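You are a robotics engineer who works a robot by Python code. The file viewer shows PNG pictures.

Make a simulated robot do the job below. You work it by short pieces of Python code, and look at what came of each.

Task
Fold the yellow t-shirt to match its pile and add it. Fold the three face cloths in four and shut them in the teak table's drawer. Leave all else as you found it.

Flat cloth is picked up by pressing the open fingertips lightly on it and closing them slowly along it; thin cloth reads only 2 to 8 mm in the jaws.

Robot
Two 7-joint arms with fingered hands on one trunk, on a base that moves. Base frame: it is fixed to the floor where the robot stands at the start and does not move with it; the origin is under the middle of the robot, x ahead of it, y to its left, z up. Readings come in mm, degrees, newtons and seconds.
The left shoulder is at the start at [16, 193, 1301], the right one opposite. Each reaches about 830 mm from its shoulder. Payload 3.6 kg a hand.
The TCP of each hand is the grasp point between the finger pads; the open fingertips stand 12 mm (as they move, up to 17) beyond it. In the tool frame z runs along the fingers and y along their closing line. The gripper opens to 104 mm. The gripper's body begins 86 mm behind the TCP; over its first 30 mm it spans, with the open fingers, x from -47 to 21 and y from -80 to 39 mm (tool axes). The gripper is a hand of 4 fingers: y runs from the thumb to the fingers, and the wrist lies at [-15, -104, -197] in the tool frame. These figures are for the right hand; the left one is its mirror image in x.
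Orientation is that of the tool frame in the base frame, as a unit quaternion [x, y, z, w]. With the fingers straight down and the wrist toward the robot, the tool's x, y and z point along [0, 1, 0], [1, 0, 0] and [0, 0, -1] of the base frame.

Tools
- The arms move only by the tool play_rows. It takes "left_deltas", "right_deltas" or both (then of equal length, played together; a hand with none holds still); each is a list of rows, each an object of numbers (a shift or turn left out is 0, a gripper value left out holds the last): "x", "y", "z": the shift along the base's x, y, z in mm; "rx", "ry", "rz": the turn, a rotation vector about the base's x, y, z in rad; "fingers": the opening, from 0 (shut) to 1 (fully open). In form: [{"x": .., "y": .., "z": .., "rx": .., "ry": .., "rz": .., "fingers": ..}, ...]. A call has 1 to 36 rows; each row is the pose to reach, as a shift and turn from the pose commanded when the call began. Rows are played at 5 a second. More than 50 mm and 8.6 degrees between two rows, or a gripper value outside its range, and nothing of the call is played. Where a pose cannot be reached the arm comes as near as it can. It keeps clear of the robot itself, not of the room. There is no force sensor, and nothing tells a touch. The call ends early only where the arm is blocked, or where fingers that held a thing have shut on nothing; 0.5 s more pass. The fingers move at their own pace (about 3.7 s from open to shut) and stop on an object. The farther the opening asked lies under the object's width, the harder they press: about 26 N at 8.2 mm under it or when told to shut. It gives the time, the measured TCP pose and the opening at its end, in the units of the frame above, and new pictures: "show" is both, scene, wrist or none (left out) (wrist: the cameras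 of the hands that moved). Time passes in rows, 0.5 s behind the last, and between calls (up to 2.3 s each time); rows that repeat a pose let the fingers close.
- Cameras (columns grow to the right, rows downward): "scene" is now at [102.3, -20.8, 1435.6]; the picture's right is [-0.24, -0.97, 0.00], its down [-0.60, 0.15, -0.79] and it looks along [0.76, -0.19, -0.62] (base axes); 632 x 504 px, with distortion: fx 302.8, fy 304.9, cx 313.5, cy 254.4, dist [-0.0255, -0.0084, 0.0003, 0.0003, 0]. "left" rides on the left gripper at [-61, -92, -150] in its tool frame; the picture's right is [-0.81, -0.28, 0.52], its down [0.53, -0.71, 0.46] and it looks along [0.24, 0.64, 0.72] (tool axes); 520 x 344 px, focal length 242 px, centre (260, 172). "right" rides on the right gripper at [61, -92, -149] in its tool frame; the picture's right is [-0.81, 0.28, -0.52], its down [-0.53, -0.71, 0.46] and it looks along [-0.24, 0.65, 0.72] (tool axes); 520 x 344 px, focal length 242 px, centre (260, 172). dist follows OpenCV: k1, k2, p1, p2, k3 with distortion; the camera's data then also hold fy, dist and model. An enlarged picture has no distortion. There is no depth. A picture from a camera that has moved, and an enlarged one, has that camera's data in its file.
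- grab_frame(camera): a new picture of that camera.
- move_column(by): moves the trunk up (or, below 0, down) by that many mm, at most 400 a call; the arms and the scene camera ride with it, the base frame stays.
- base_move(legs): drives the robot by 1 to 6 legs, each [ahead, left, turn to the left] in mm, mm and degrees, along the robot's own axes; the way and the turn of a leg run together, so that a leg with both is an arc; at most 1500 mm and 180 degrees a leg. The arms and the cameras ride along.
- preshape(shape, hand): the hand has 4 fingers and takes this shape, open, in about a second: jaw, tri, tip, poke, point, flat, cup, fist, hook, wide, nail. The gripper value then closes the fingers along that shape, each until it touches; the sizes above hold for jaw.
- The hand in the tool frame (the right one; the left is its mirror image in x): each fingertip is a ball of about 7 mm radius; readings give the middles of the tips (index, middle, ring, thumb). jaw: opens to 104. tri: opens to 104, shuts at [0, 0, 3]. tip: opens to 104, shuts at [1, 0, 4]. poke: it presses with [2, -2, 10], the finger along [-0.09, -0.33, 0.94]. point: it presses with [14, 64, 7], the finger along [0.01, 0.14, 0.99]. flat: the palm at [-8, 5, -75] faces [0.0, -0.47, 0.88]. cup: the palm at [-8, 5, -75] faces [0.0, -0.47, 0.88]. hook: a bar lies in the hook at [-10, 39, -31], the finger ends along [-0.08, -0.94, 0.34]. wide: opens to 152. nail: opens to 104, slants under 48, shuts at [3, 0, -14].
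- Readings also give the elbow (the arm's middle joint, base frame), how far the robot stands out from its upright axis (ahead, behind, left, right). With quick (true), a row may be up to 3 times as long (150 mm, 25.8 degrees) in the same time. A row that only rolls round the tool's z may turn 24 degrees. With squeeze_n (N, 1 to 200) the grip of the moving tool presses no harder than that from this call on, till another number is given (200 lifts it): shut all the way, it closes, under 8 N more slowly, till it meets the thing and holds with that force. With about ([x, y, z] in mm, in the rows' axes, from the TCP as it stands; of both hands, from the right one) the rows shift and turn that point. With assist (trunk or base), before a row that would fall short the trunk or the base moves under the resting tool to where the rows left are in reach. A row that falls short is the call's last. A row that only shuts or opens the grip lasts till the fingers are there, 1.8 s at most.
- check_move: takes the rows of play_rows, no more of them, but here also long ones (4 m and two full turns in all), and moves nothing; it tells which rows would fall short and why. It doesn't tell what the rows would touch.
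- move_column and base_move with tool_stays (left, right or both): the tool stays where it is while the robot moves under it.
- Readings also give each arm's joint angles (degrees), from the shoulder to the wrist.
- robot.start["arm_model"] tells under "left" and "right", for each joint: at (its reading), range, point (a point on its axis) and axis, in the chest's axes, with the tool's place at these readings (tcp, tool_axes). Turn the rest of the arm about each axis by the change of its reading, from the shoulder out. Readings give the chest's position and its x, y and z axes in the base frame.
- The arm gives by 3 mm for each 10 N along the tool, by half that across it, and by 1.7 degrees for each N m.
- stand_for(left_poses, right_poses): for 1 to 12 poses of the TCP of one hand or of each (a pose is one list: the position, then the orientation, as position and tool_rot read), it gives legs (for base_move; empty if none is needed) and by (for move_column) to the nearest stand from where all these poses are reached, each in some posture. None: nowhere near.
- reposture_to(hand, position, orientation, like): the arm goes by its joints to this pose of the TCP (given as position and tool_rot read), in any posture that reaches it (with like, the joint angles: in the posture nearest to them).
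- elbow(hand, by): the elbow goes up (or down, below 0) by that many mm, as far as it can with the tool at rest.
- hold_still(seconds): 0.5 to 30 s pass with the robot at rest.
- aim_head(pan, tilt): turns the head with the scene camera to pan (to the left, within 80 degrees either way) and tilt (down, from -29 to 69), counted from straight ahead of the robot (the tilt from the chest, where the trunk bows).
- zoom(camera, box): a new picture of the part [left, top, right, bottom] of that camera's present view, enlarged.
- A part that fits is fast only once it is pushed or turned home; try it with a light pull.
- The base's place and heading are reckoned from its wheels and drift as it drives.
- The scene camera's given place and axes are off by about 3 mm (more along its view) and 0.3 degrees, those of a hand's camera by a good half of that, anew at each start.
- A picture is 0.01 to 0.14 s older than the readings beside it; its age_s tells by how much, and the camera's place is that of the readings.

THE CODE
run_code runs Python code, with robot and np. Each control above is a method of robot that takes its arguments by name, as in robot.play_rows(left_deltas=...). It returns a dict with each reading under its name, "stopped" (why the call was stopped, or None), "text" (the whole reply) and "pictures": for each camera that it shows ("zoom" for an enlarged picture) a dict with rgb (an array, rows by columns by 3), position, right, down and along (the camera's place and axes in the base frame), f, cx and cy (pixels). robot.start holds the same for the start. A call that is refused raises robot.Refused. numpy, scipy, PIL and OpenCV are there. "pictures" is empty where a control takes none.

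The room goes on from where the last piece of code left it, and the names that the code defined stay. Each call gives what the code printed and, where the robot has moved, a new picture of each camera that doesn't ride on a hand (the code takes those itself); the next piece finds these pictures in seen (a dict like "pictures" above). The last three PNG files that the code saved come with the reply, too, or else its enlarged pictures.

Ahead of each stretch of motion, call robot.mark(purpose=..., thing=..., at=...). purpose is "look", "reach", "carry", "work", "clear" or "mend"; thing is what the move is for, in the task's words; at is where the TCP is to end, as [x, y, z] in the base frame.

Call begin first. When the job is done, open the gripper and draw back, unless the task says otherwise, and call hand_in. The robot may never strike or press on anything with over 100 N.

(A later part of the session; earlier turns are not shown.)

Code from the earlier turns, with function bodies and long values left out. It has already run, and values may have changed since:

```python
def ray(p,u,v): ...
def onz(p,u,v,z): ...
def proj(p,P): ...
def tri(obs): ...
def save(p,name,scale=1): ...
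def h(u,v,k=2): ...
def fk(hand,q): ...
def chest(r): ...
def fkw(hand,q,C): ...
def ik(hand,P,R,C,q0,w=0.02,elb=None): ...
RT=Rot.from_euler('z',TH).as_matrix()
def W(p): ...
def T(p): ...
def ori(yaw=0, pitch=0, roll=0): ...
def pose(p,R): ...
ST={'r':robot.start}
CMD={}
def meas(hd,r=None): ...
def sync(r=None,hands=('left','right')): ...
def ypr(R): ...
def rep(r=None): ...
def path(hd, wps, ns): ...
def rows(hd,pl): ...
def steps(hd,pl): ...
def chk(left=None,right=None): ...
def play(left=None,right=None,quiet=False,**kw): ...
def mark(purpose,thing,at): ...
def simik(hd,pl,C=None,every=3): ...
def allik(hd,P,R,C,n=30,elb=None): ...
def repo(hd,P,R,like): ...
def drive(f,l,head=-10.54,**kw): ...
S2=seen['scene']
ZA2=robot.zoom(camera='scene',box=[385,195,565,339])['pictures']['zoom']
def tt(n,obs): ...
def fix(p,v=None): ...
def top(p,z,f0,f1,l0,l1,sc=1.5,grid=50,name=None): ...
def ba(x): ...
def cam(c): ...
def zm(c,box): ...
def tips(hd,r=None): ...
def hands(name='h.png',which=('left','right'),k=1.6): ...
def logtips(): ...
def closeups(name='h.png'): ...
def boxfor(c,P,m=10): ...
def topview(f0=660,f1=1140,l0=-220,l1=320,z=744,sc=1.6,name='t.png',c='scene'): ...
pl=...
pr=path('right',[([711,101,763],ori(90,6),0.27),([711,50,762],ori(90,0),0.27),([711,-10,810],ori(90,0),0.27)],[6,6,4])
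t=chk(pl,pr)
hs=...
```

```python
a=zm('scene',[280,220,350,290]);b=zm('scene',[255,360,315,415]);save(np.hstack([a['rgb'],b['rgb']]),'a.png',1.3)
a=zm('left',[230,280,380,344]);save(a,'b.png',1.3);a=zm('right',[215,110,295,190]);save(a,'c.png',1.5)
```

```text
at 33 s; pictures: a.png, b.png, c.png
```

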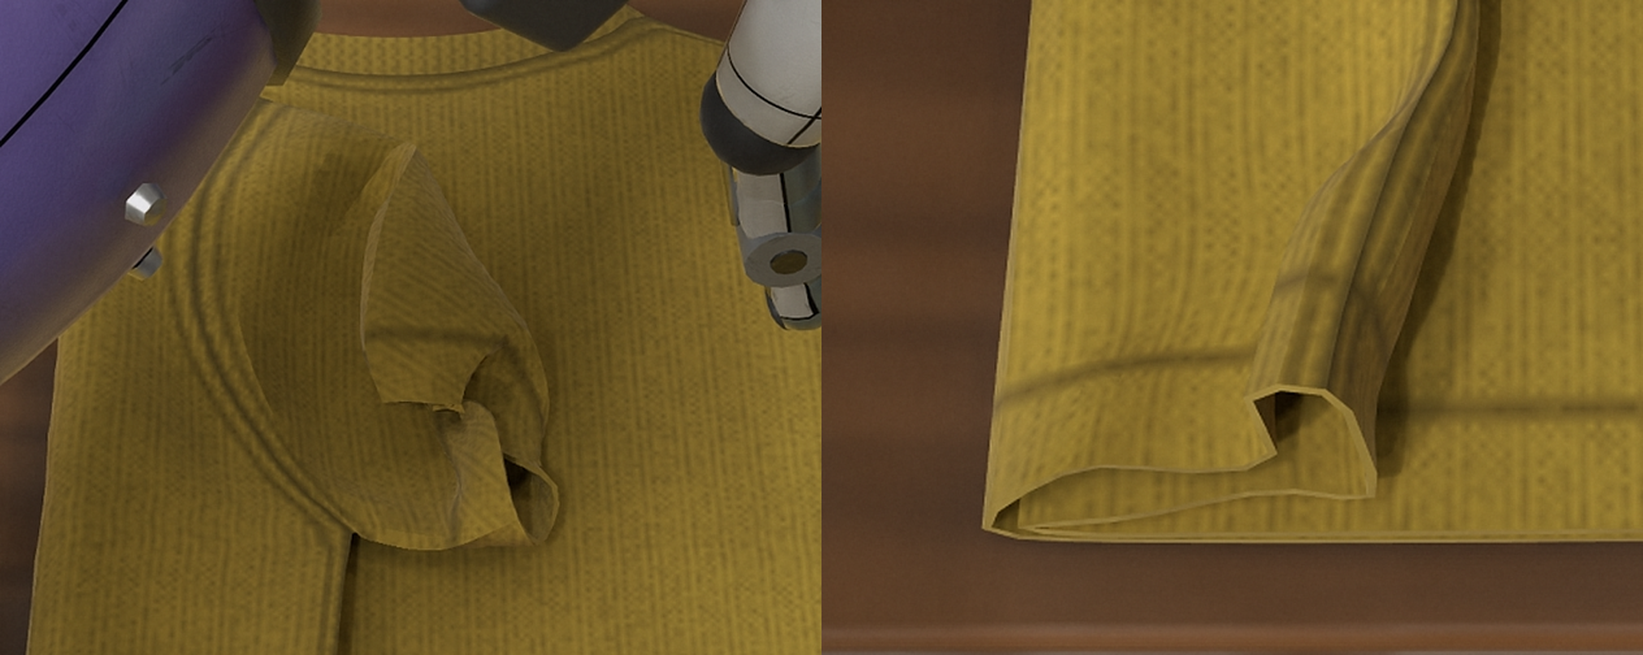

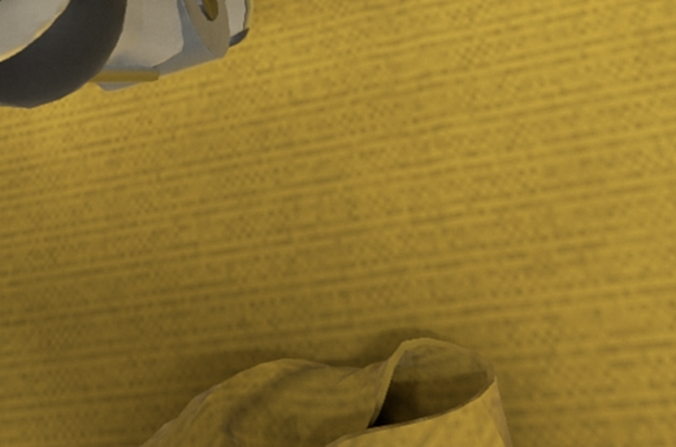

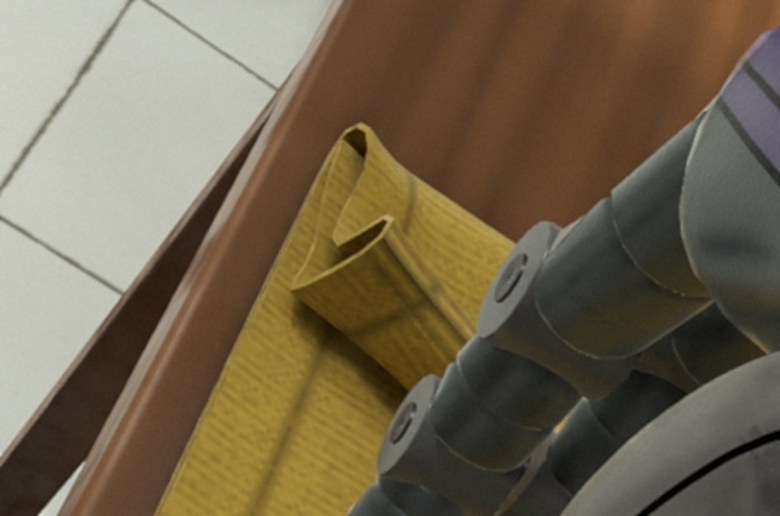

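```python
pl=path('left',[([962,100,800],ori(-90,-10)),([968,120,765],ori(-90,-12)),([964,20,764],ori(-90,-12)),([945,-40,810],ori(-72,-4))],[7,4,10,5]);pr=path('right',[([706,88,798],ori(90,-8)),([706,103,765.5],ori(90,-12)),([706,42,763],ori(90,-12)),([708,-10,805],ori(88,-4))],[7,4,10,5])
t=chk(pl,pr)
if 'every row' in t:
    mark('work','yellow t-shirt',[945,-40,810]);play(pl,pr);hs=hands()
    q=topview()
```

```text
left rows 26 max step (np.float64(26.8), np.float64(3.9))
right rows 26 max step (np.float64(19.9), np.float64(1.6))
every row is in reach
t 39.1 stopped None base [380.6  60.6] -9.8 chest [ 440.3   61.3 1130.6] out [620.0, 270.0, 260.0, 490.0]
  left [944.7 -40.2 810.2] err [-0.3 -0.2  0.2] ypr [-72.   -3.7  -0.2] w 25.1 elb [715.5 232.8 948. ] q [ 84  -1 -45  69  52 -78 -27]
  right [708.1  -9.7 804.9] err [ 0.1  0.3 -0.1] ypr [88.1 -3.6 -0.4] w 25.8 elb [ 586.7 -348.6  934. ] q [ 60  48 -46 135  69 -77 -21]
at 39 s; pictures: scene, h.png, t.png
```

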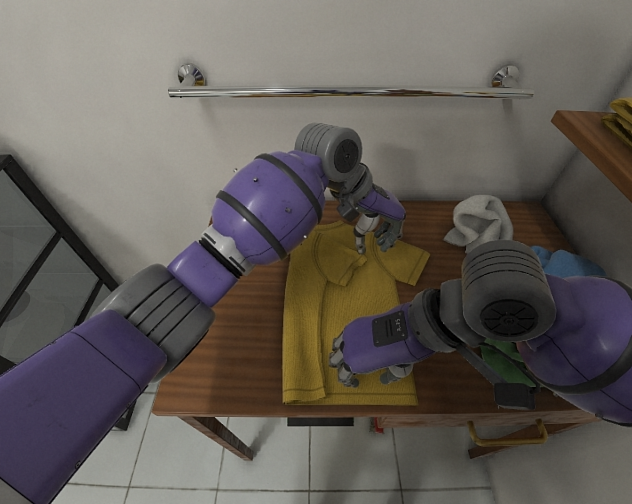

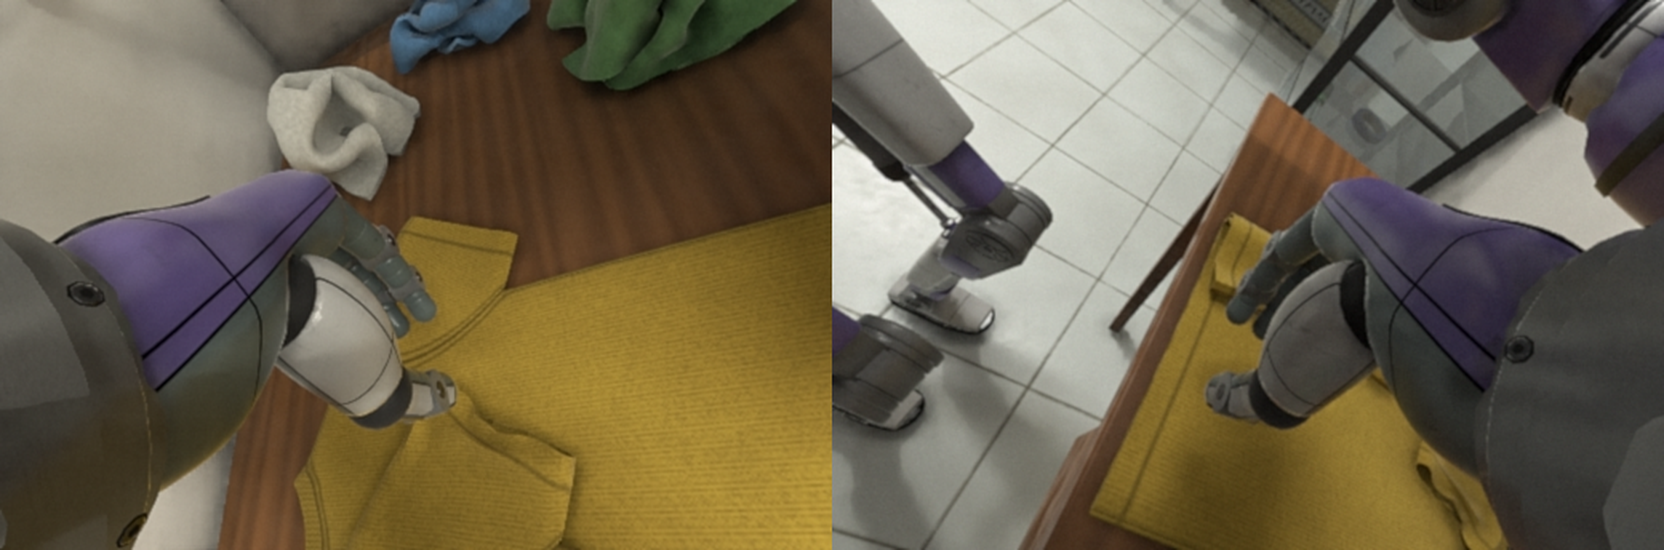

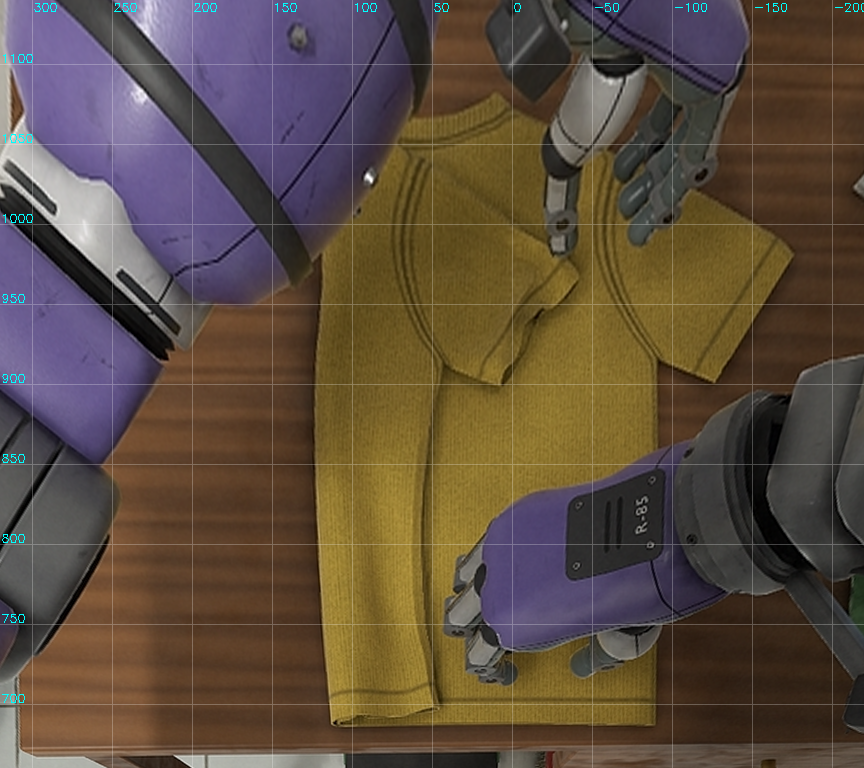

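```python
A1=zm('scene',[272,365,342,420]);A2=zm('right',[215,120,295,200]);A3=zm('left',[230,230,390,344]);A4=zm('scene',[290,225,380,300])
save(A1,'a.png');save(np.hstack([A2['rgb'],A3['rgb']]),'b.png',1.5);save(A4,'c.png');print(A2['rgb'].shape,A3['rgb'].shape)
```

```text
(344, 520, 3) (344, 520, 3)
at 39 s; pictures: a.png, b.png, c.png
```

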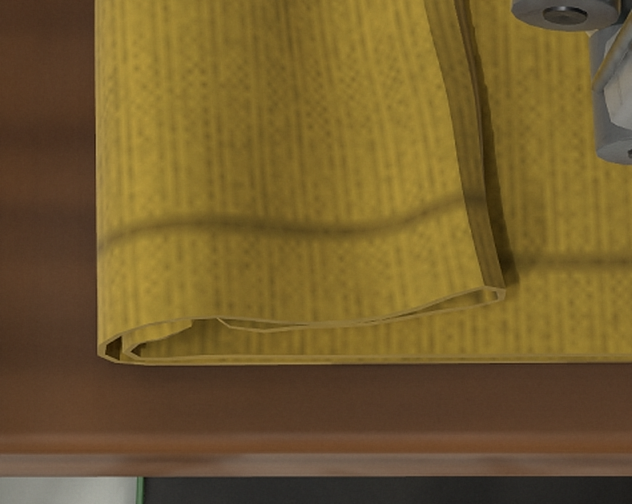

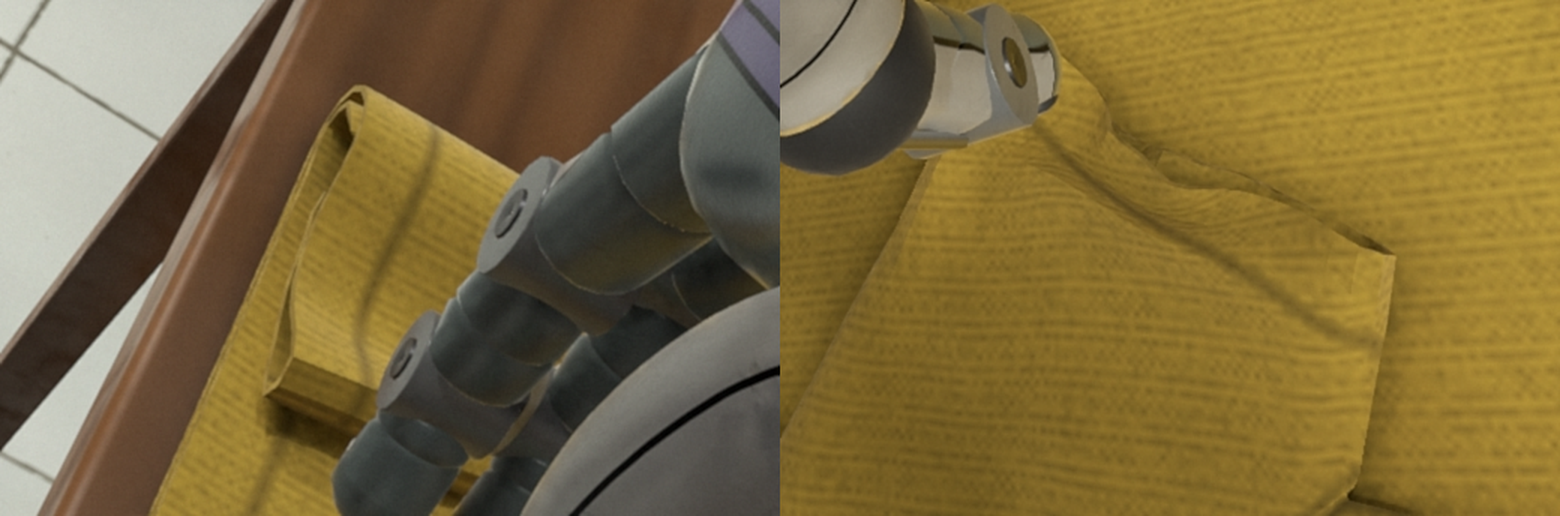

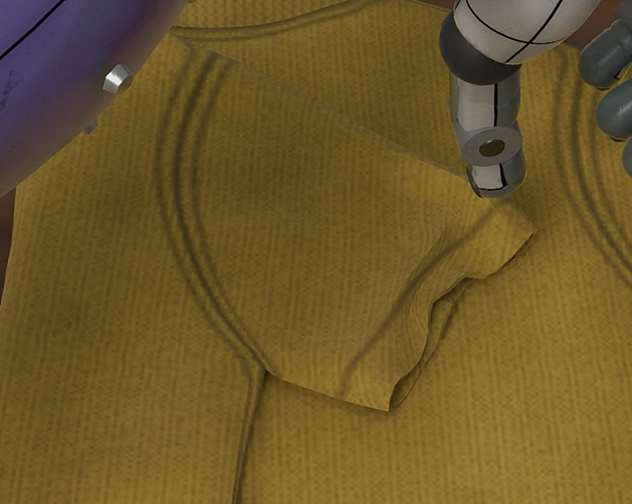

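```python
tt('fold end',[(A1,99,348),(A2,355/1.5,86/1.5)]);tt('seam end',[(A1,503,293),(A2,266/1.5,393/1.5)])
tt('cuff low',[(A4,390,411),(A3,(1394-780)/1.5,256/1.5)]);tt('pit',[(A4,265,370),(A3,(1352-780)/1.5,492/1.5)])
a=zm('scene',[272,365,432,425]);save(a,'a.png',2.2)
print(T(onz(A1,97,352,746)),T(onz(A1,300,363,742)))
```

```text
fold end [686.7 111.7 751.3] [0.7 0.7]
seam end [695.9  45.4 748.4] [0.1 0.1]
cuff low [896.5   6.6 746.4] [0.2 0.2]
pit [911.5  41.1 744.5] [0.6 0.6]
[686.6 112.5 746. ] [686.3  79.  742. ]
at 39 s; pictures: a.png
```

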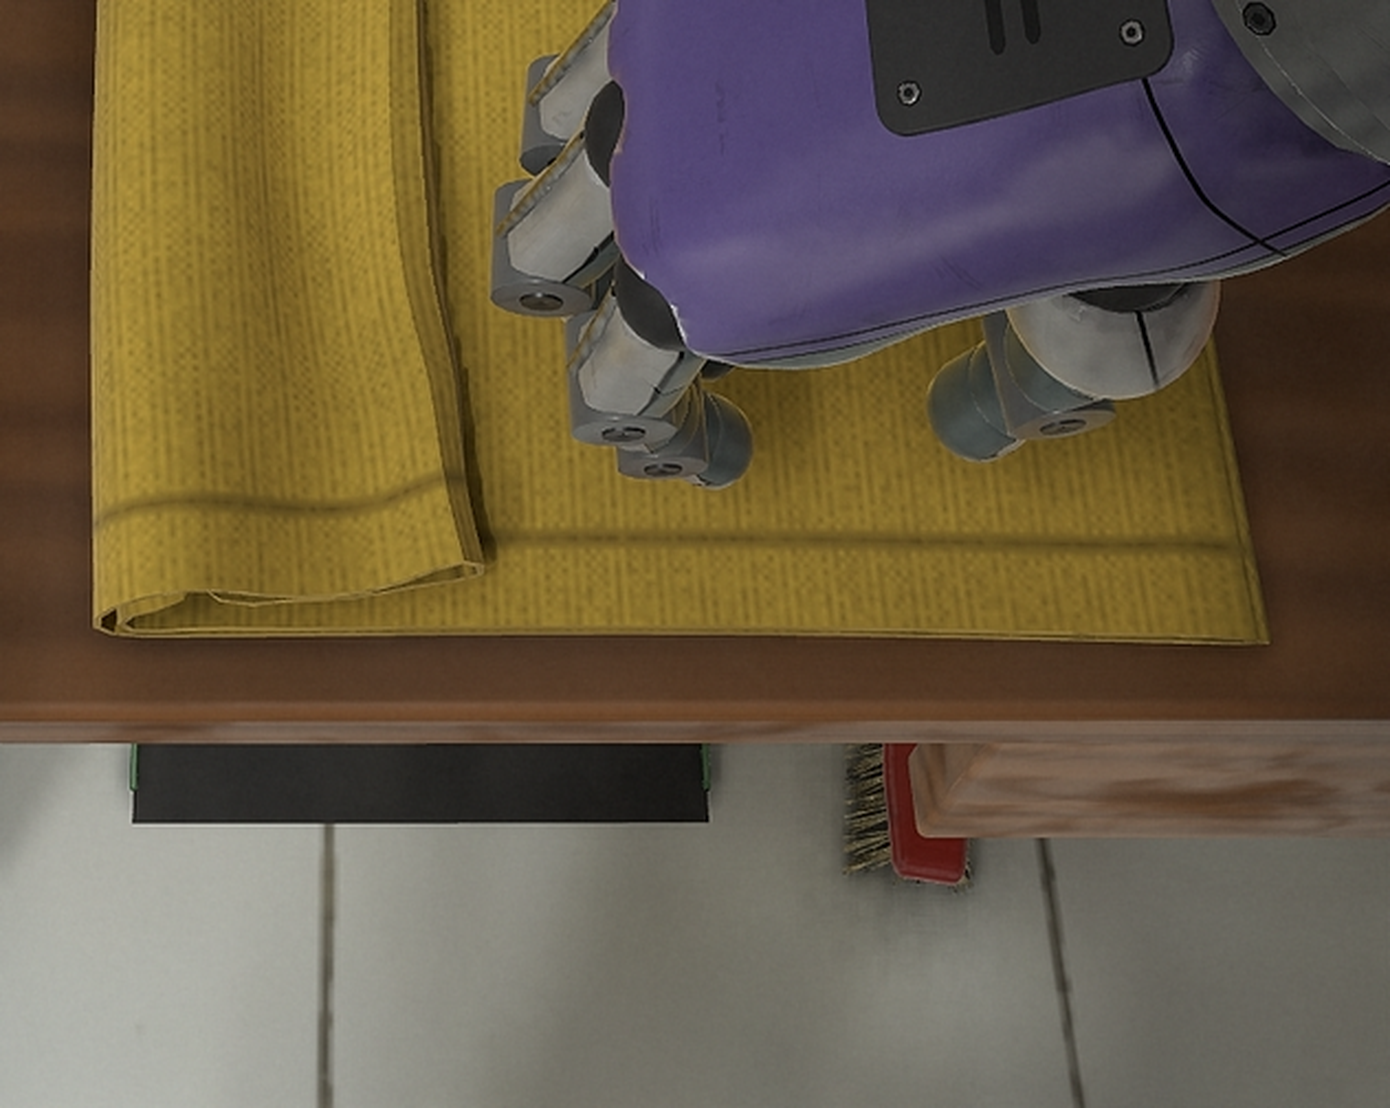

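```python
pl=path('left',[([960,50,790],ori(-88,-11)),([964,64,761],ori(-90,-12)),([964,64,761],),([965,104,761],),([960,104,795],ori(-88,-10))],[6,4,1,9,3]);pr=path('right',[([718,30,790],ori(90,-11)),([720,38,761],ori(90,-12)),([720,38,761],),([718,75,761],),([716,72,795],ori(90,-10))],[6,4,1,9,3])
t=chk(pl,pr)
if 'every row' in t:
    mark('mend','yellow t-shirt',[965,104,761]);play(pl,pr);hs=hands()
    q=topview()
```

```text
left rows 23 max step (np.float64(21.4), np.float64(2.9))
right rows 23 max step (np.float64(15.2), np.float64(1.2))
every row is in reach
t 44.3 stopped None base [380.6  60.6] -9.8 chest [ 440.4   61.1 1130.6] out [640.0, 270.0, 320.0, 390.0]
  left [959.5 103.8 795. ] err [-0.5 -0.2  0. ] ypr [-87.6  -9.9  -0.1] w 26.6 elb [718.6 303.6 958. ] q [ 86  12 -42  66  63 -89 -54]
  right [716.6  72.  795.1] err [0.6 0.  0.1] ypr [89.9 -9.8 -0.3] w 27.0 elb [ 647.2 -252.9  900. ] q [ 69  28 -58 127  57 -89 -12]
at 44 s; pictures: scene, h.png, t.png
```

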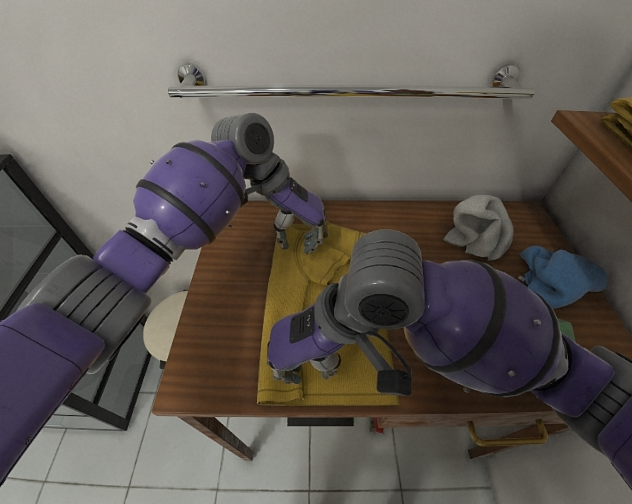

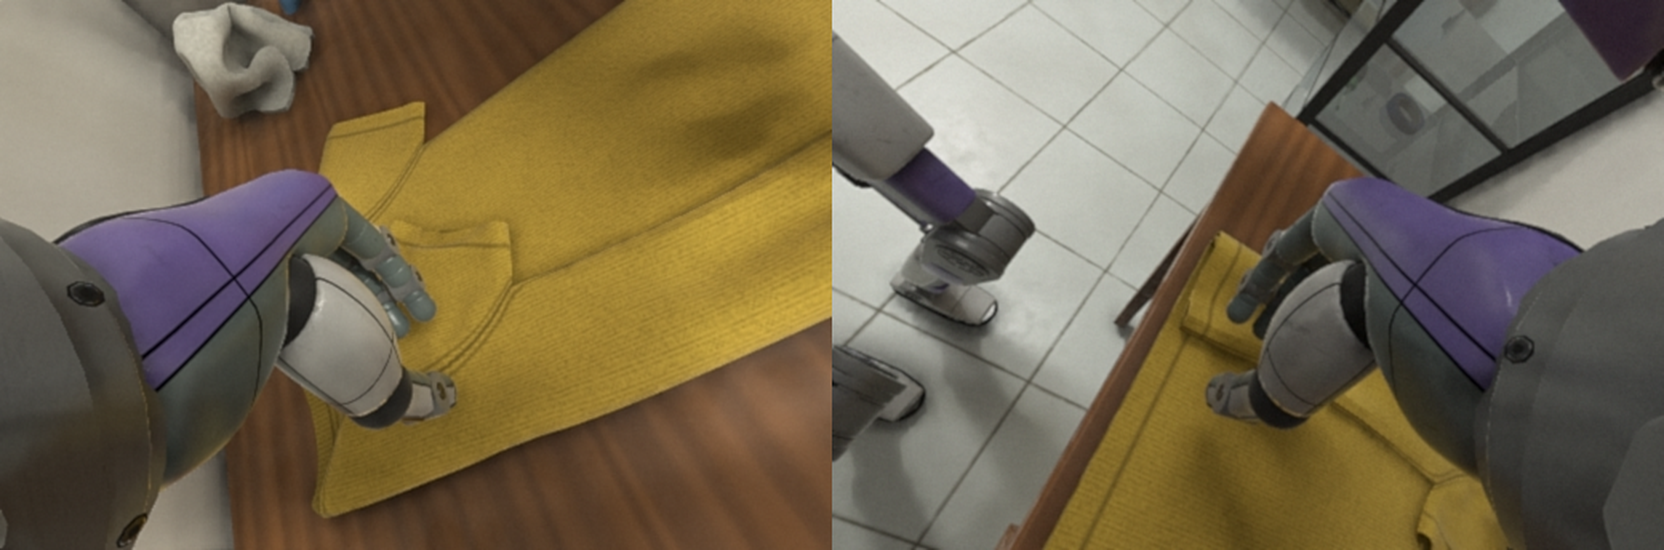

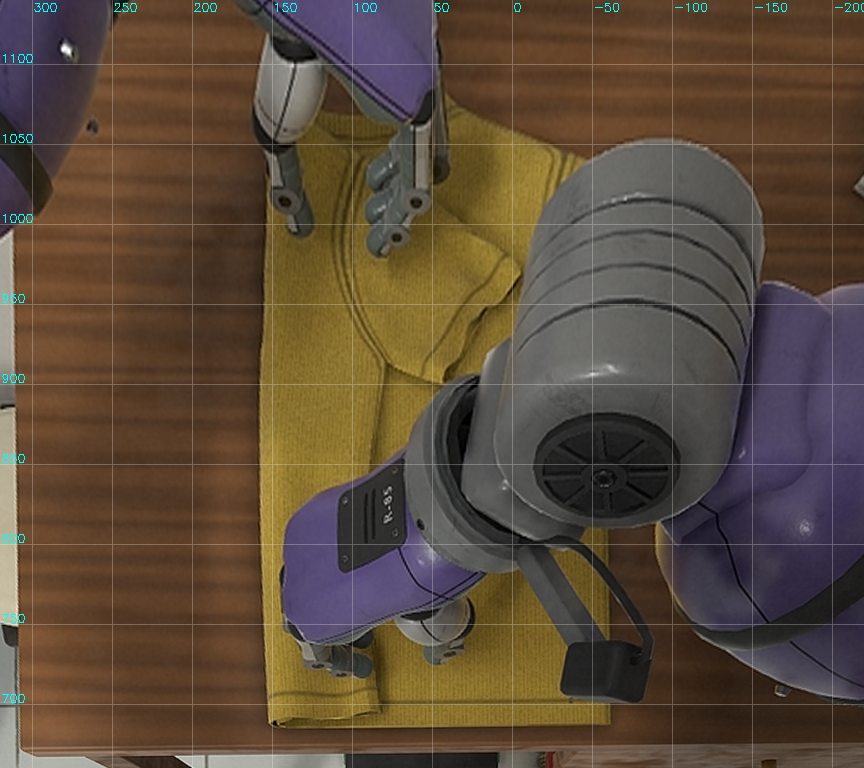

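```python
BOX={'shelf':([712,-540,1018],[1005,-280,1045]),'pile':([780,-500,1045],[990,-322,1082]),'wallR':([-500,-700,0],[1300,-515,2500]),'wallB':([1150,-700,0],[1300,900,2500]),'bar':([1065,-295,1020],[1150,310,1045]),'table':([672,-500,715],[1145,309,742])}
def bdist(P,b):
    d=np.maximum(np.maximum(np.array(b[0])-P,P-np.array(b[1])),0);return np.linalg.norm(d,axis=-1)
def spheres(hd,q,C):
    p_,R_,pts=fkw(hd,q,C);p_=T(p_);R_=RT.T@R_;pts=pts@RT;sg=1 if hd=='right' else -1;S=[]
    for a in np.linspace(0,1,6): S.append(('upper',pts[1]+a*(pts[3]-pts[1]),58))
    S.append(('elbow',pts[3],72))
    for a in np.linspace(0.15,0.85,6): S.append(('fore',pts[3]+a*(pts[5]-pts[3]),62))
    S.append(('wrist',pts[5],62));S.append(('flange',pts[6],42))
    for n,v,r_ in [('cam',[61,-92,-149],24),('hand',[-13,-35,-115],38),('hand',[-12,5,-85],36),('knuckle',[-12,35,-55],30)]:
        S.append((n,p_+R_@(np.array(v)*[sg,1,1]),r_))
    return S
def clear(hd,pl,C=None,q=None,every=2,show=True):
    C=C or chest(ST['r']);q=np.array(ST['r'][hd+'_joint angles'] if q is None else q);best={};emax=0
    for i,(p_,R_,g) in enumerate(pl):
        if i%every and i!=len(pl)-1: continue
        q,e,pts=ik(hd,W(p_),RT@R_,C,q);emax=max(emax,e)
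        for n,c,r_ in spheres(hd,q,C):
            for k,b in BOX.items():
                d=bdist(c,b)-r_
                if k not in best or d<best[k][0]: best[k]=(round(float(d)),n,i)
    if show: print(hd,'ikerr',round(emax,1),'q',q.round().astype(int),'elb',T(pts[3]).round(),{k:v for k,v in best.items() if v[0]<70})
    return best,q
def clearnow():
    for hd in('left','right'):
        best={}
        for n,c,r_ in spheres(hd,ST['r'][hd+'_joint angles'],chest(ST['r'])):
            for k,b in BOX.items():
                d=bdist(c,b)-r_
                if k not in best or d<best[k][0]: best[k]=(round(float(d)),n)
        print(hd,{k:v for k,v in best.items() if v[0]<70})
clearnow()
c_,A_=chest(ST['r']);C60=(c_+W([60,0,0]),A_)
for CC in (None,C60):
    clear('left',path('left',[([1030,85,755],ori(-85))],[6]),CC)
    clear('left',path('left',[([950,-125,755],ori(-90))],[10]),CC)
    clear('right',path('right',[([708,-45,755],ori(90))],[6]),CC)
    clear('right',path('right',[([708,40,785],ori(90,-15))],[6]),CC)
top(hs[0],744,660,1140,-220,320,1.6,name='b.png');
```

```text
left {'bar': (32, 'wrist')}
right {'shelf': (65, 'elbow')}
left ikerr 4.1 q [101  -4 -35  11  70 -72 -85] elb [ 754.  221. 1033.] {'wallB': (57, 'wrist', 5), 'bar': (8, 'wrist', 4), 'table': (39, 'knuckle', 5)}
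left ikerr 0.6 q [ 99 -21 -61  16  84 -61 -67] elb [ 723.  122. 1025.] {'bar': (33, 'wrist', 0), 'table': (38, 'knuckle', 9)}
right ikerr 0.0 q [ 51  56 -45 129  74 -64 -37] elb [ 546. -379.  948.] {'shelf': (37, 'fore', 5), 'wallR': (64, 'elbow', 5), 'table': (38, 'knuckle', 5)}
right ikerr 0.0 q [ 68  31 -59 129  57 -92 -12] elb [ 641. -270.  905.] {'shelf': (62, 'elbow', 5), 'table': (57, 'knuckle', 5)}
left ikerr 0.0 q [ 81  10 -38  59  67 -79 -61] elb [767. 296. 938.] {'wallB': (52, 'wrist', 5), 'bar': (8, 'wrist', 4), 'table': (38, 'knuckle', 5)}
left ikerr 0.0 q [ 80 -10 -49  58  55 -72 -46] elb [756. 179. 934.] {'bar': (33, 'wrist', 0), 'table': (38, 'knuckle', 9)}
right ikerr 0.0 q [ 46  64 -50 139  67 -57 -30] elb [ 582. -401.  974.] {'shelf': (17, 'fore', 5), 'wallR': (42, 'elbow', 5), 'table': (38, 'knuckle', 5)}
right ikerr 0.0 q [ 63  32 -62 139  51 -94  -4] elb [ 680. -274.  892.] {'shelf': (50, 'upper', 5), 'table': (57, 'knuckle', 5)}
at 44 s; pictures: b.png
```

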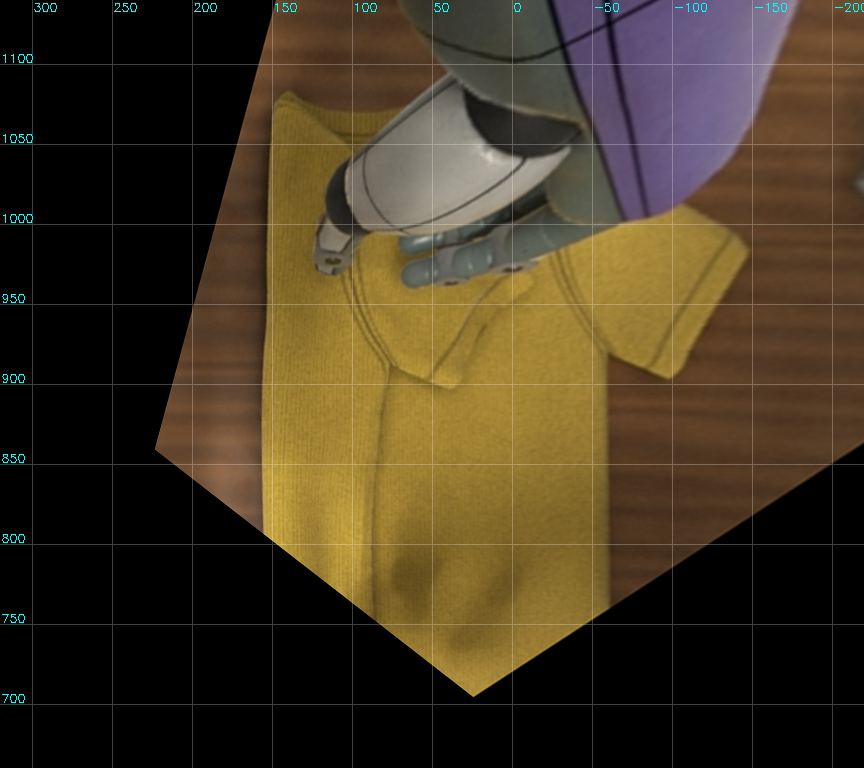

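```python
S3=cam('scene');S2f=fix(S2)
tt('barL',[(S2f,133,254),(S3,169,93)]);tt('barR',[(S2f,389,218),(S3,534,93)]);tt('shelf fl',[(fix(ZA2),47,139),(S3,556,111)])
BOX['bar']=([1075,-300,1020],[1100,315,1040])
uL=ori(-80)[:,1]
pL0=np.array([1018,76,753.2]);pL1=pL0-uL*15
pl=path('left',[(pL0+[-15,5,28],ori(-82,-3),0.5),(pL0,ori(-80,-1.5),0.54),(pL0,None,0.54),(pL1,None,0.83),(pL1,None,0.83),(pL1+[-30,0,30],None,0.83)],[6,4,1,8,1,4])
pR0=np.array([716,72,753.2]);pR1=pR0+[0,15,0]
pr=path('right',[(pR0+[0,0,25],ori(90,1),0.5),(pR0,ori(90,3),0.54),(pR0,None,0.54),(pR1,None,0.83),(pR1,None,0.83),(pR1+[0,-10,30],None,0.83)],[6,4,1,8,1,4])
t=chk(pl,pr);clear('left',pl);clear('right',pr)
```

```text
barL [1099.1  315.7 1019.9] [0.1 0.1]
barR [1103.3 -306.3 1021.7] [0.7 0.7]
shelf fl [1014.3 -290.3 1032.7] [0.8 0.8]
left rows 24 max step (np.float64(17.4), np.float64(1.5))
right rows 24 max step (np.float64(12.9), np.float64(1.8))
every row is in reach
left ikerr 0.0 q [ 84  11 -38  60  65 -80 -55] elb [715. 297. 952.] {'bar': (17, 'wrist', 6), 'table': (35, 'knuckle', 10)}
right ikerr 0.0 q [ 60  34 -52 127  61 -74 -21] elb [ 607. -286.  891.] {'shelf': (68, 'elbow', 0), 'table': (38, 'knuckle', 18)}
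at 44 s; pictures: scene
```

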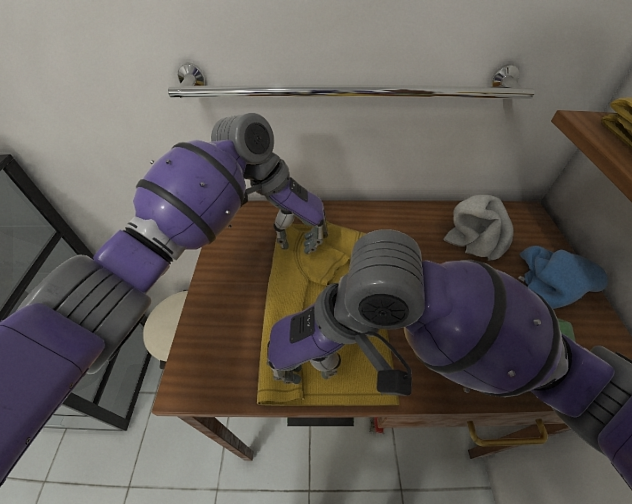

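```python
BOX['bar']=([1090,-308,1010],[1112,318,1032]);BOX['shelf']=([722,-545,1010],[1018,-287,1037]);BOX['pile']=([790,-505,1035],[1000,-328,1076]);BOX['wallB']=([1155,-700,0],[1300,900,2500]);BOX['wallR']=([-500,-700,0],[1300,-520,2500])
mark('mend','yellow t-shirt',pL1);play(pl[:20],pr[:20]);logtips();hs=hands();q=topview()
```

```text
t 48.9 stopped None base [380.6  60.6] -9.8 chest [ 439.7   61.1 1130.7] out [690.0, 270.0, 270.0, 410.0]
  left [1015.6   89.4  755.6] err [ 0.2 -1.4  2.4] ypr [-80.1  -1.3  -0. ] w 83.6 elb [734.3 262.8 978. ] q [ 90   4 -37  38  66 -75 -67]
  right [716.3  86.1 754.2] err [ 0.3 -0.9  1. ] ypr [90.   2.7 -0.4] w 88.9 elb [ 600.  -277.9  881. ] q [ 58  33 -55 123  58 -70 -24]
('left', 'jaw', 83.6, [[-6.2, 41.6, 4.6], [10.6, 49.0, 4.6], [27.8, 46.0, 0.2], [-0.4, -41.1, 5.8]])
('right', 'jaw', 88.9, [[5.1, 49.6, 4.1], [-11.2, 51.1, 4.5], [-28.0, 49.8, 1.4], [0.7, -54.0, 2.9]])
at 49 s; pictures: scene, h.png, t.png
```

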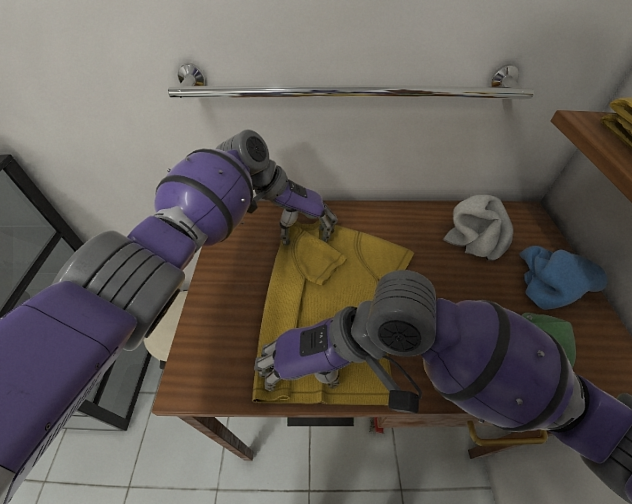

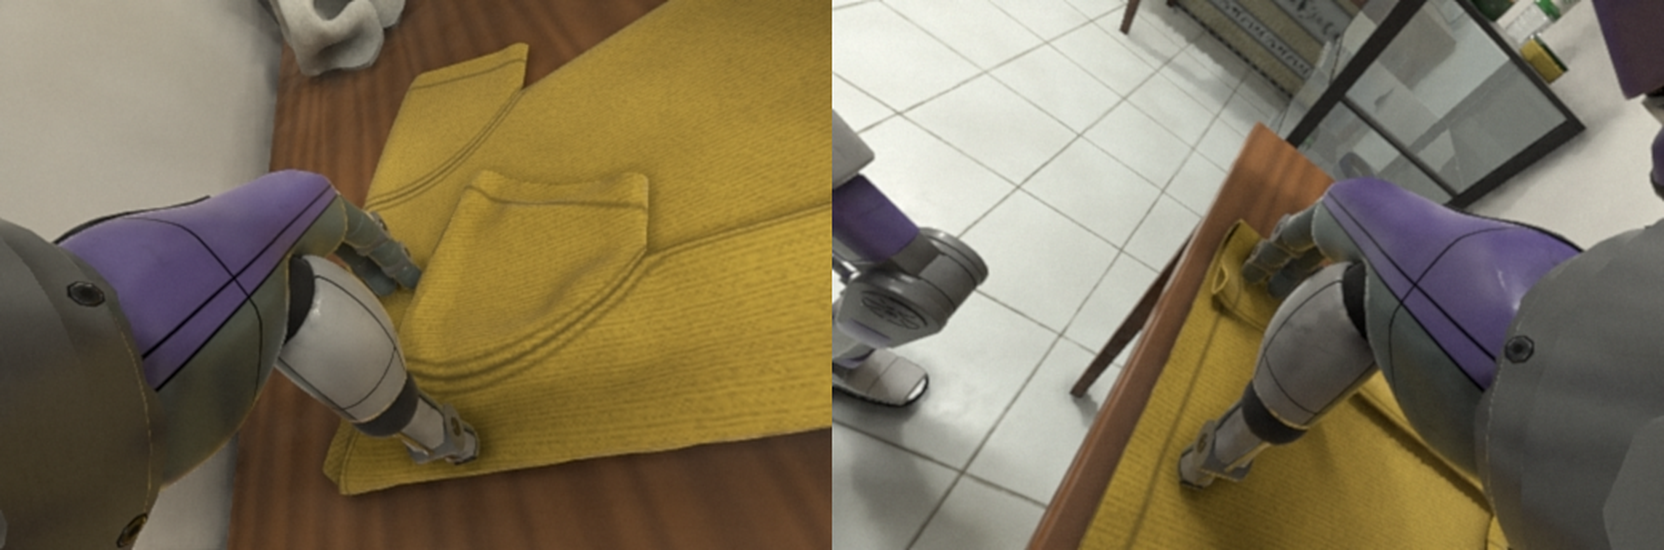

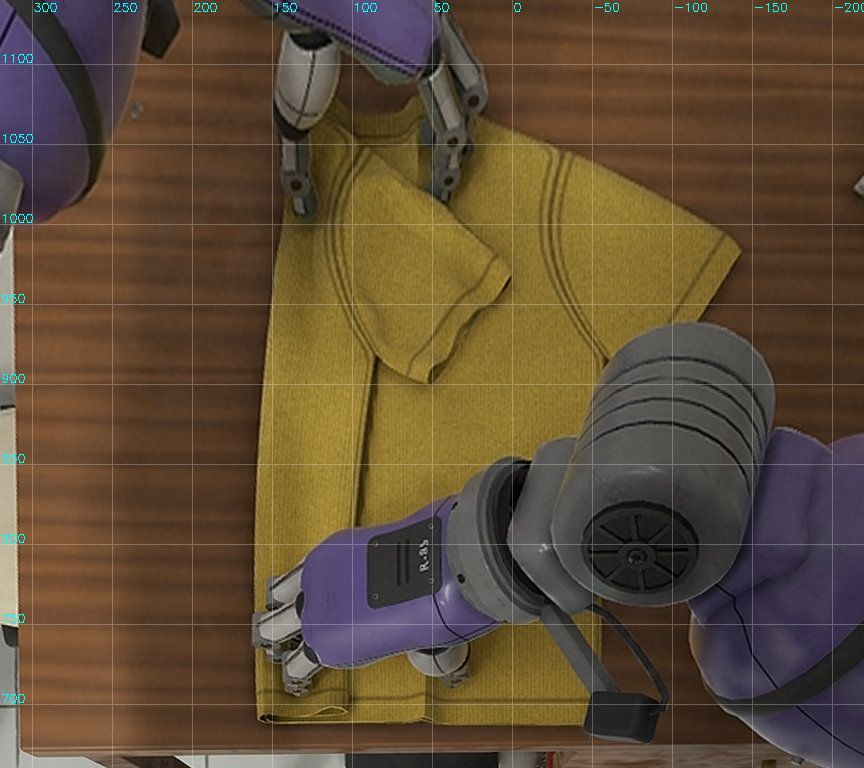

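```python
pl=path('left',[(CMD['left'][0]+[-4,0,22],None,0.78),([930,215,815],ori(-80),0.5)],[3,8]);pr=path('right',[(CMD['right'][0]+[0,0,22],None,0.78),([700,-40,810],ori(80),0.5)],[3,8])
t=chk(pl,pr);clear('left',pl);clear('right',pr)
mark('clear','yellow t-shirt',[930,215,815]);play(pl,pr);hs=hands();q=topview();save(zm('scene',[240,200,430,415]),'s.png',2)
```

```text
left rows 11 max step (np.float64(30.6), np.float64(0.2))
right rows 11 max step (np.float64(26.8), np.float64(1.3))
every row is in reach
left ikerr 0.0 q [ 74  30 -28  83  74 -89 -54] elb [659. 399. 933.] {'bar': (26, 'wrist', 2), 'table': (43, 'knuckle', 0)}
right ikerr 0.0 q [ 51  59 -39 140  70 -67 -18] elb [ 544. -387.  960.] {'shelf': (39, 'fore', 10), 'wallR': (61, 'elbow', 10), 'table': (46, 'knuckle', 0)}
t 52.4 stopped None base [380.5  60.6] -9.8 chest [ 440.3   61.2 1130.1] out [610.0, 270.0, 410.0, 520.0]
  left [929.7 214.9 815.2] err [-0.3 -0.1  0.2] ypr [-80.   -0.    0.1] w 48.3 elb [659.3 403.4 935. ] q [ 74  31 -29  83  75 -88 -54]
  right [700.2 -39.7 810.1] err [0.2 0.3 0.1] ypr [79.8  0.3 -0.4] w 49.0 elb [ 543.  -387.2  959. ] q [ 51  59 -39 140  70 -67 -18]
at 52 s; pictures: scene, h.png, t.png, s.png
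```

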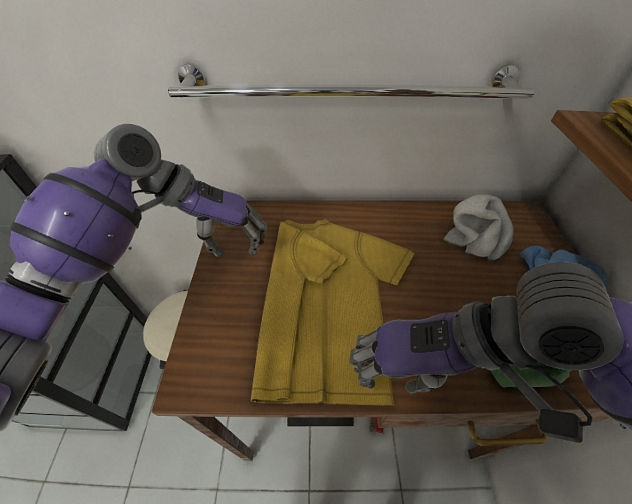

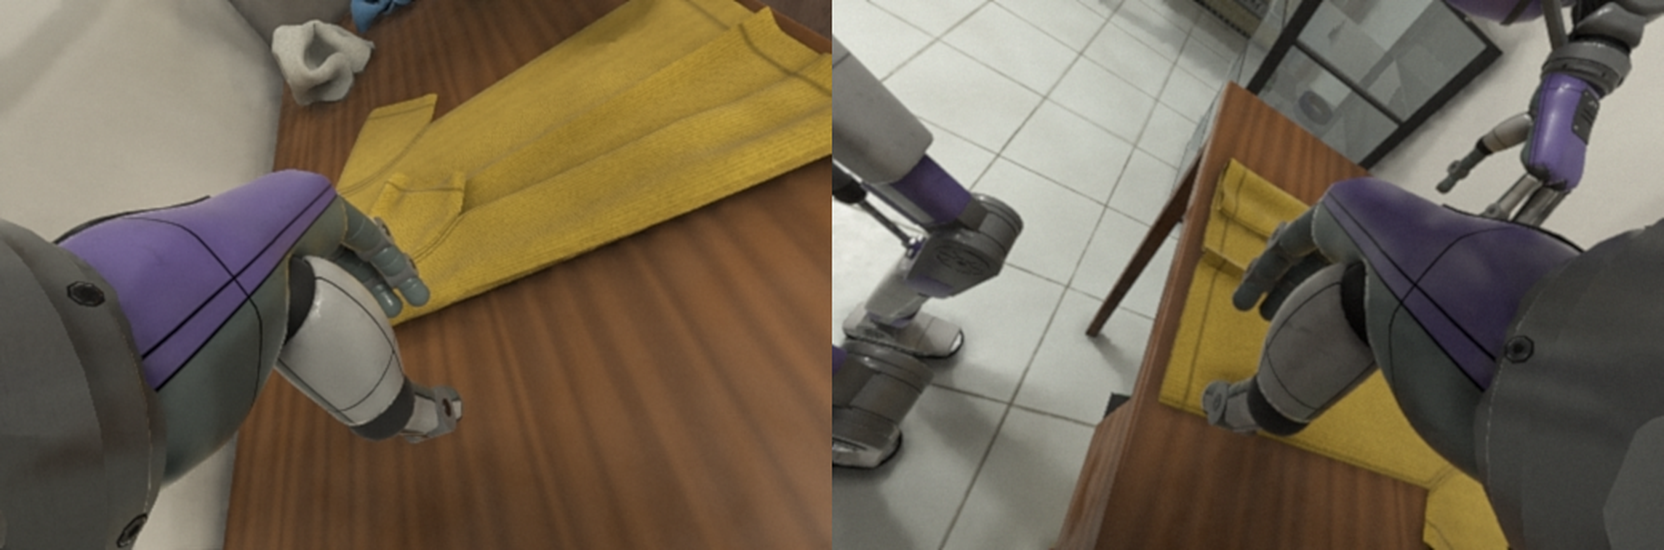

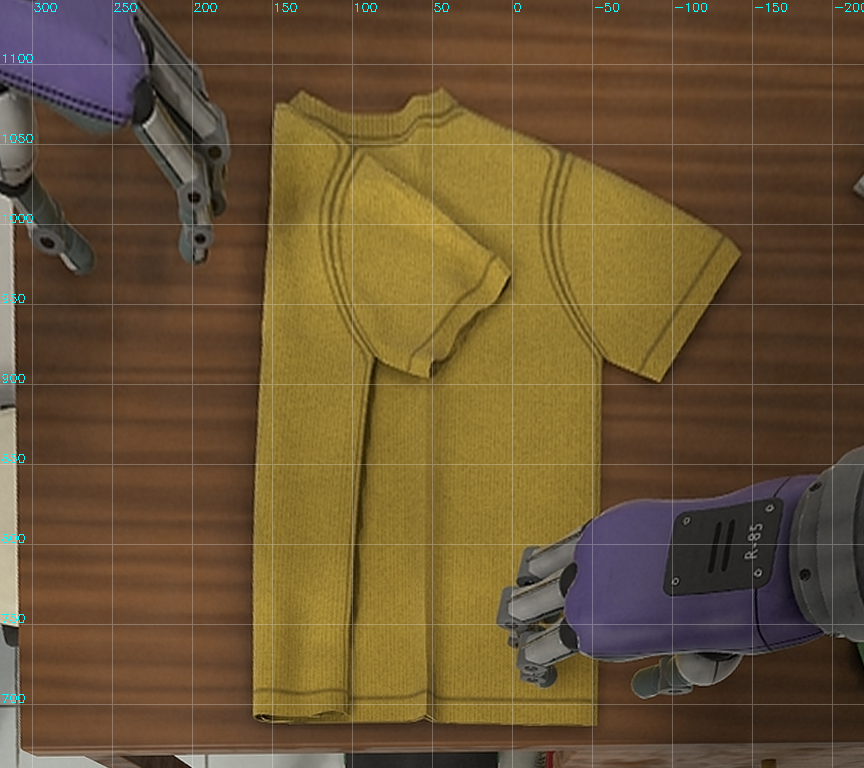

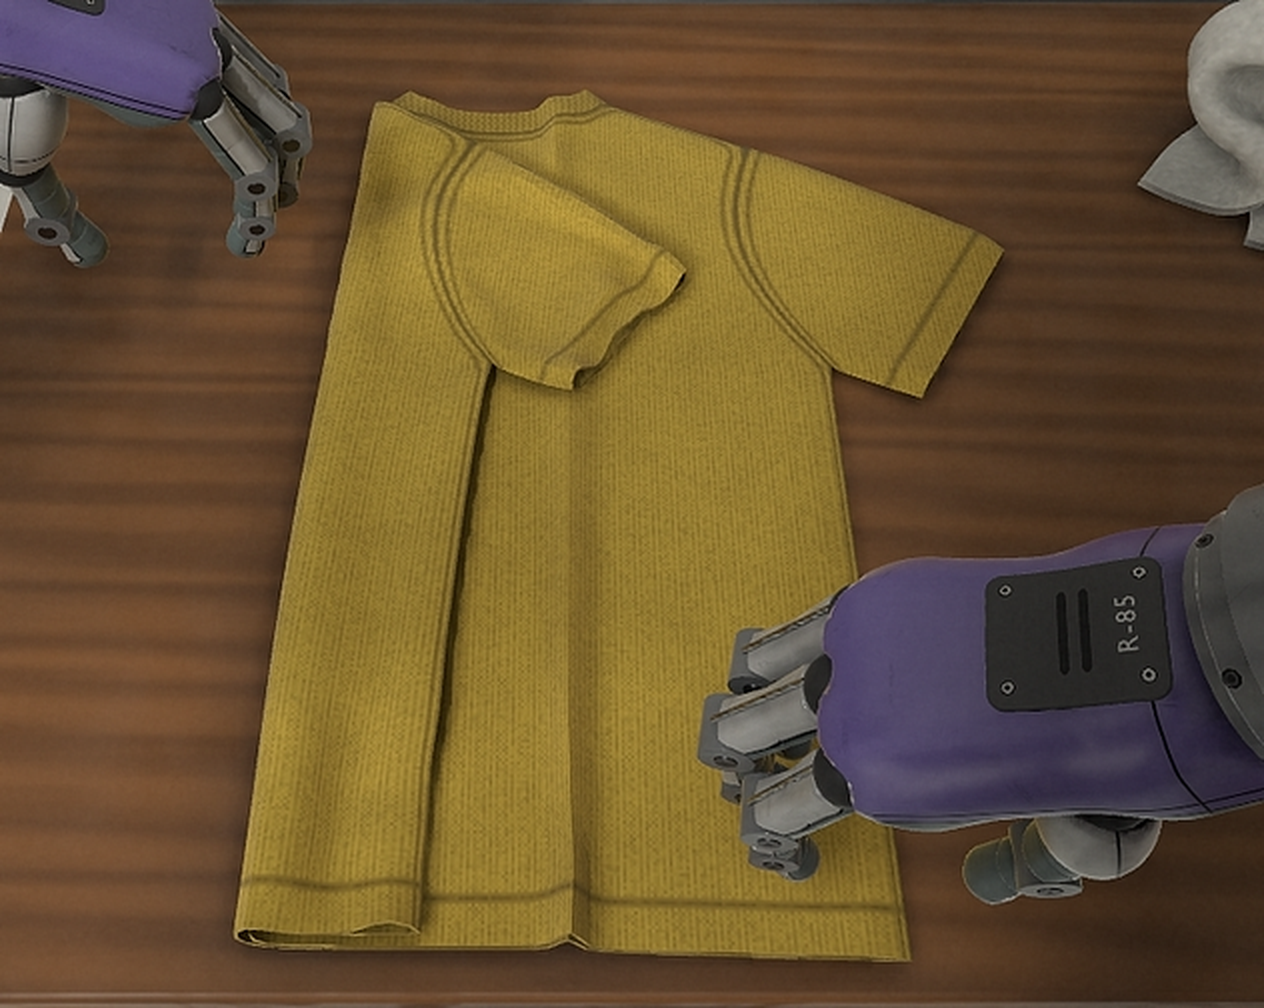

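```python
C=chest(ST['r'])
for yaw in (90,75):
  for elb in ([690,-300,960],[690,-200,880],[680,-130,850]):
    q,e,pts_=ik('right',W([965,-115,752]),RT@ori(yaw),C,[81,28,-30,62,77,-92,-76],w=0.001,elb=W(elb))
    clear('right',[(np.array([965,-115,752.]),ori(yaw),0)],q=q)
pr=path('right',[([800,-20,800],ori(85),0.4),([950,-100,785],ori(88),0.27),([965,-115,752],ori(90))],[5,8,4])
pl=path('left',[([800,80,815],ori(-85),0.4),([712,-28,785],ori(-90),0.27),([708,-33,752],ori(-90))],[7,6,4])
clear('right',pr,every=1);clear('left',pl);simik('right',pr);t=chk(pl,pr)
```

```text
right ikerr 0.0 q [ 86  32 -50  57  92 -79 -78] elb [ 697. -275.  974.] {'shelf': (-27, 'elbow', 0), 'pile': (35, 'fore', 0), 'bar': (64, 'wrist', 0), 'table': (35, 'knuckle', 0)}
right ikerr 0.0 q [  75   12   -2   57   48 -102  -86] elb [ 693. -193.  920.] {'shelf': (29, 'wrist', 0), 'bar': (64, 'wrist', 0), 'table': (35, 'knuckle', 0)}
right ikerr 0.0 q [  77    2   17   57   27 -108  -95] elb [ 701. -149.  920.] {'shelf': (29, 'wrist', 0), 'bar': (64, 'wrist', 0), 'table': (35, 'knuckle', 0)}
right ikerr 0.0 q [ 81  37 -49  69  88 -70 -60] elb [ 674. -299.  964.] {'shelf': (-14, 'fore', 0), 'pile': (36, 'fore', 0), 'table': (35, 'knuckle', 0)}
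right ikerr 0.0 q [ 69  12   0  69  47 -97 -71] elb [ 669. -195.  895.] {'shelf': (29, 'wrist', 0), 'table': (35, 'knuckle', 0)}
right ikerr 0.0 q [  71    0   19   69   26 -104  -82] elb [ 679. -140.  896.] {'shelf': (29, 'wrist', 0), 'table': (35, 'knuckle', 0)}
right ikerr 0.0 q [ 83  30 -43  57  86 -82 -78] elb [ 695. -267.  963.] {'shelf': (-16, 'elbow', 15), 'pile': (35, 'fore', 12), 'bar': (61, 'wrist', 15), 'table': (35, 'knuckle', 16)}
left ikerr 0.0 q [ 55  14 -55 116  46 -82 -23] elb [595. 309. 845.] {'table': (35, 'knuckle', 16)}
0 [ 55.  54. -40. 135.  71. -70. -21.] 0.0 elb [ 560.7 -373.   947.8]
3 [ 63.  46. -43. 121.  75. -74. -30.] 0.0 elb [ 601.2 -340.5  934.3]
6 [ 70.  41. -43. 105.  79. -76. -41.] 0.0 elb [ 632.5 -317.8  936.6]
9 [ 76.  37. -42.  86.  84. -80. -56.] 0.0 elb [ 661.4 -300.6  949.9]
12 [ 82.  34. -42.  70.  86. -83. -67.] 0.0 elb [ 683.7 -284.6  963. ]
15 [ 83.  31. -43.  60.  86. -83. -76.] 0.0 elb [ 693.4 -271.2  964.6]
16 [ 83.  30. -43.  57.  86. -82. -78.] 0.0 elb [ 694.8 -267.2  963.2]
left rows 17 max step (np.float64(30.0), np.float64(0.8))
right rows 17 max step (np.float64(26.1), np.float64(1.0))
every row is in reach
at 52 s; pictures: scene
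```

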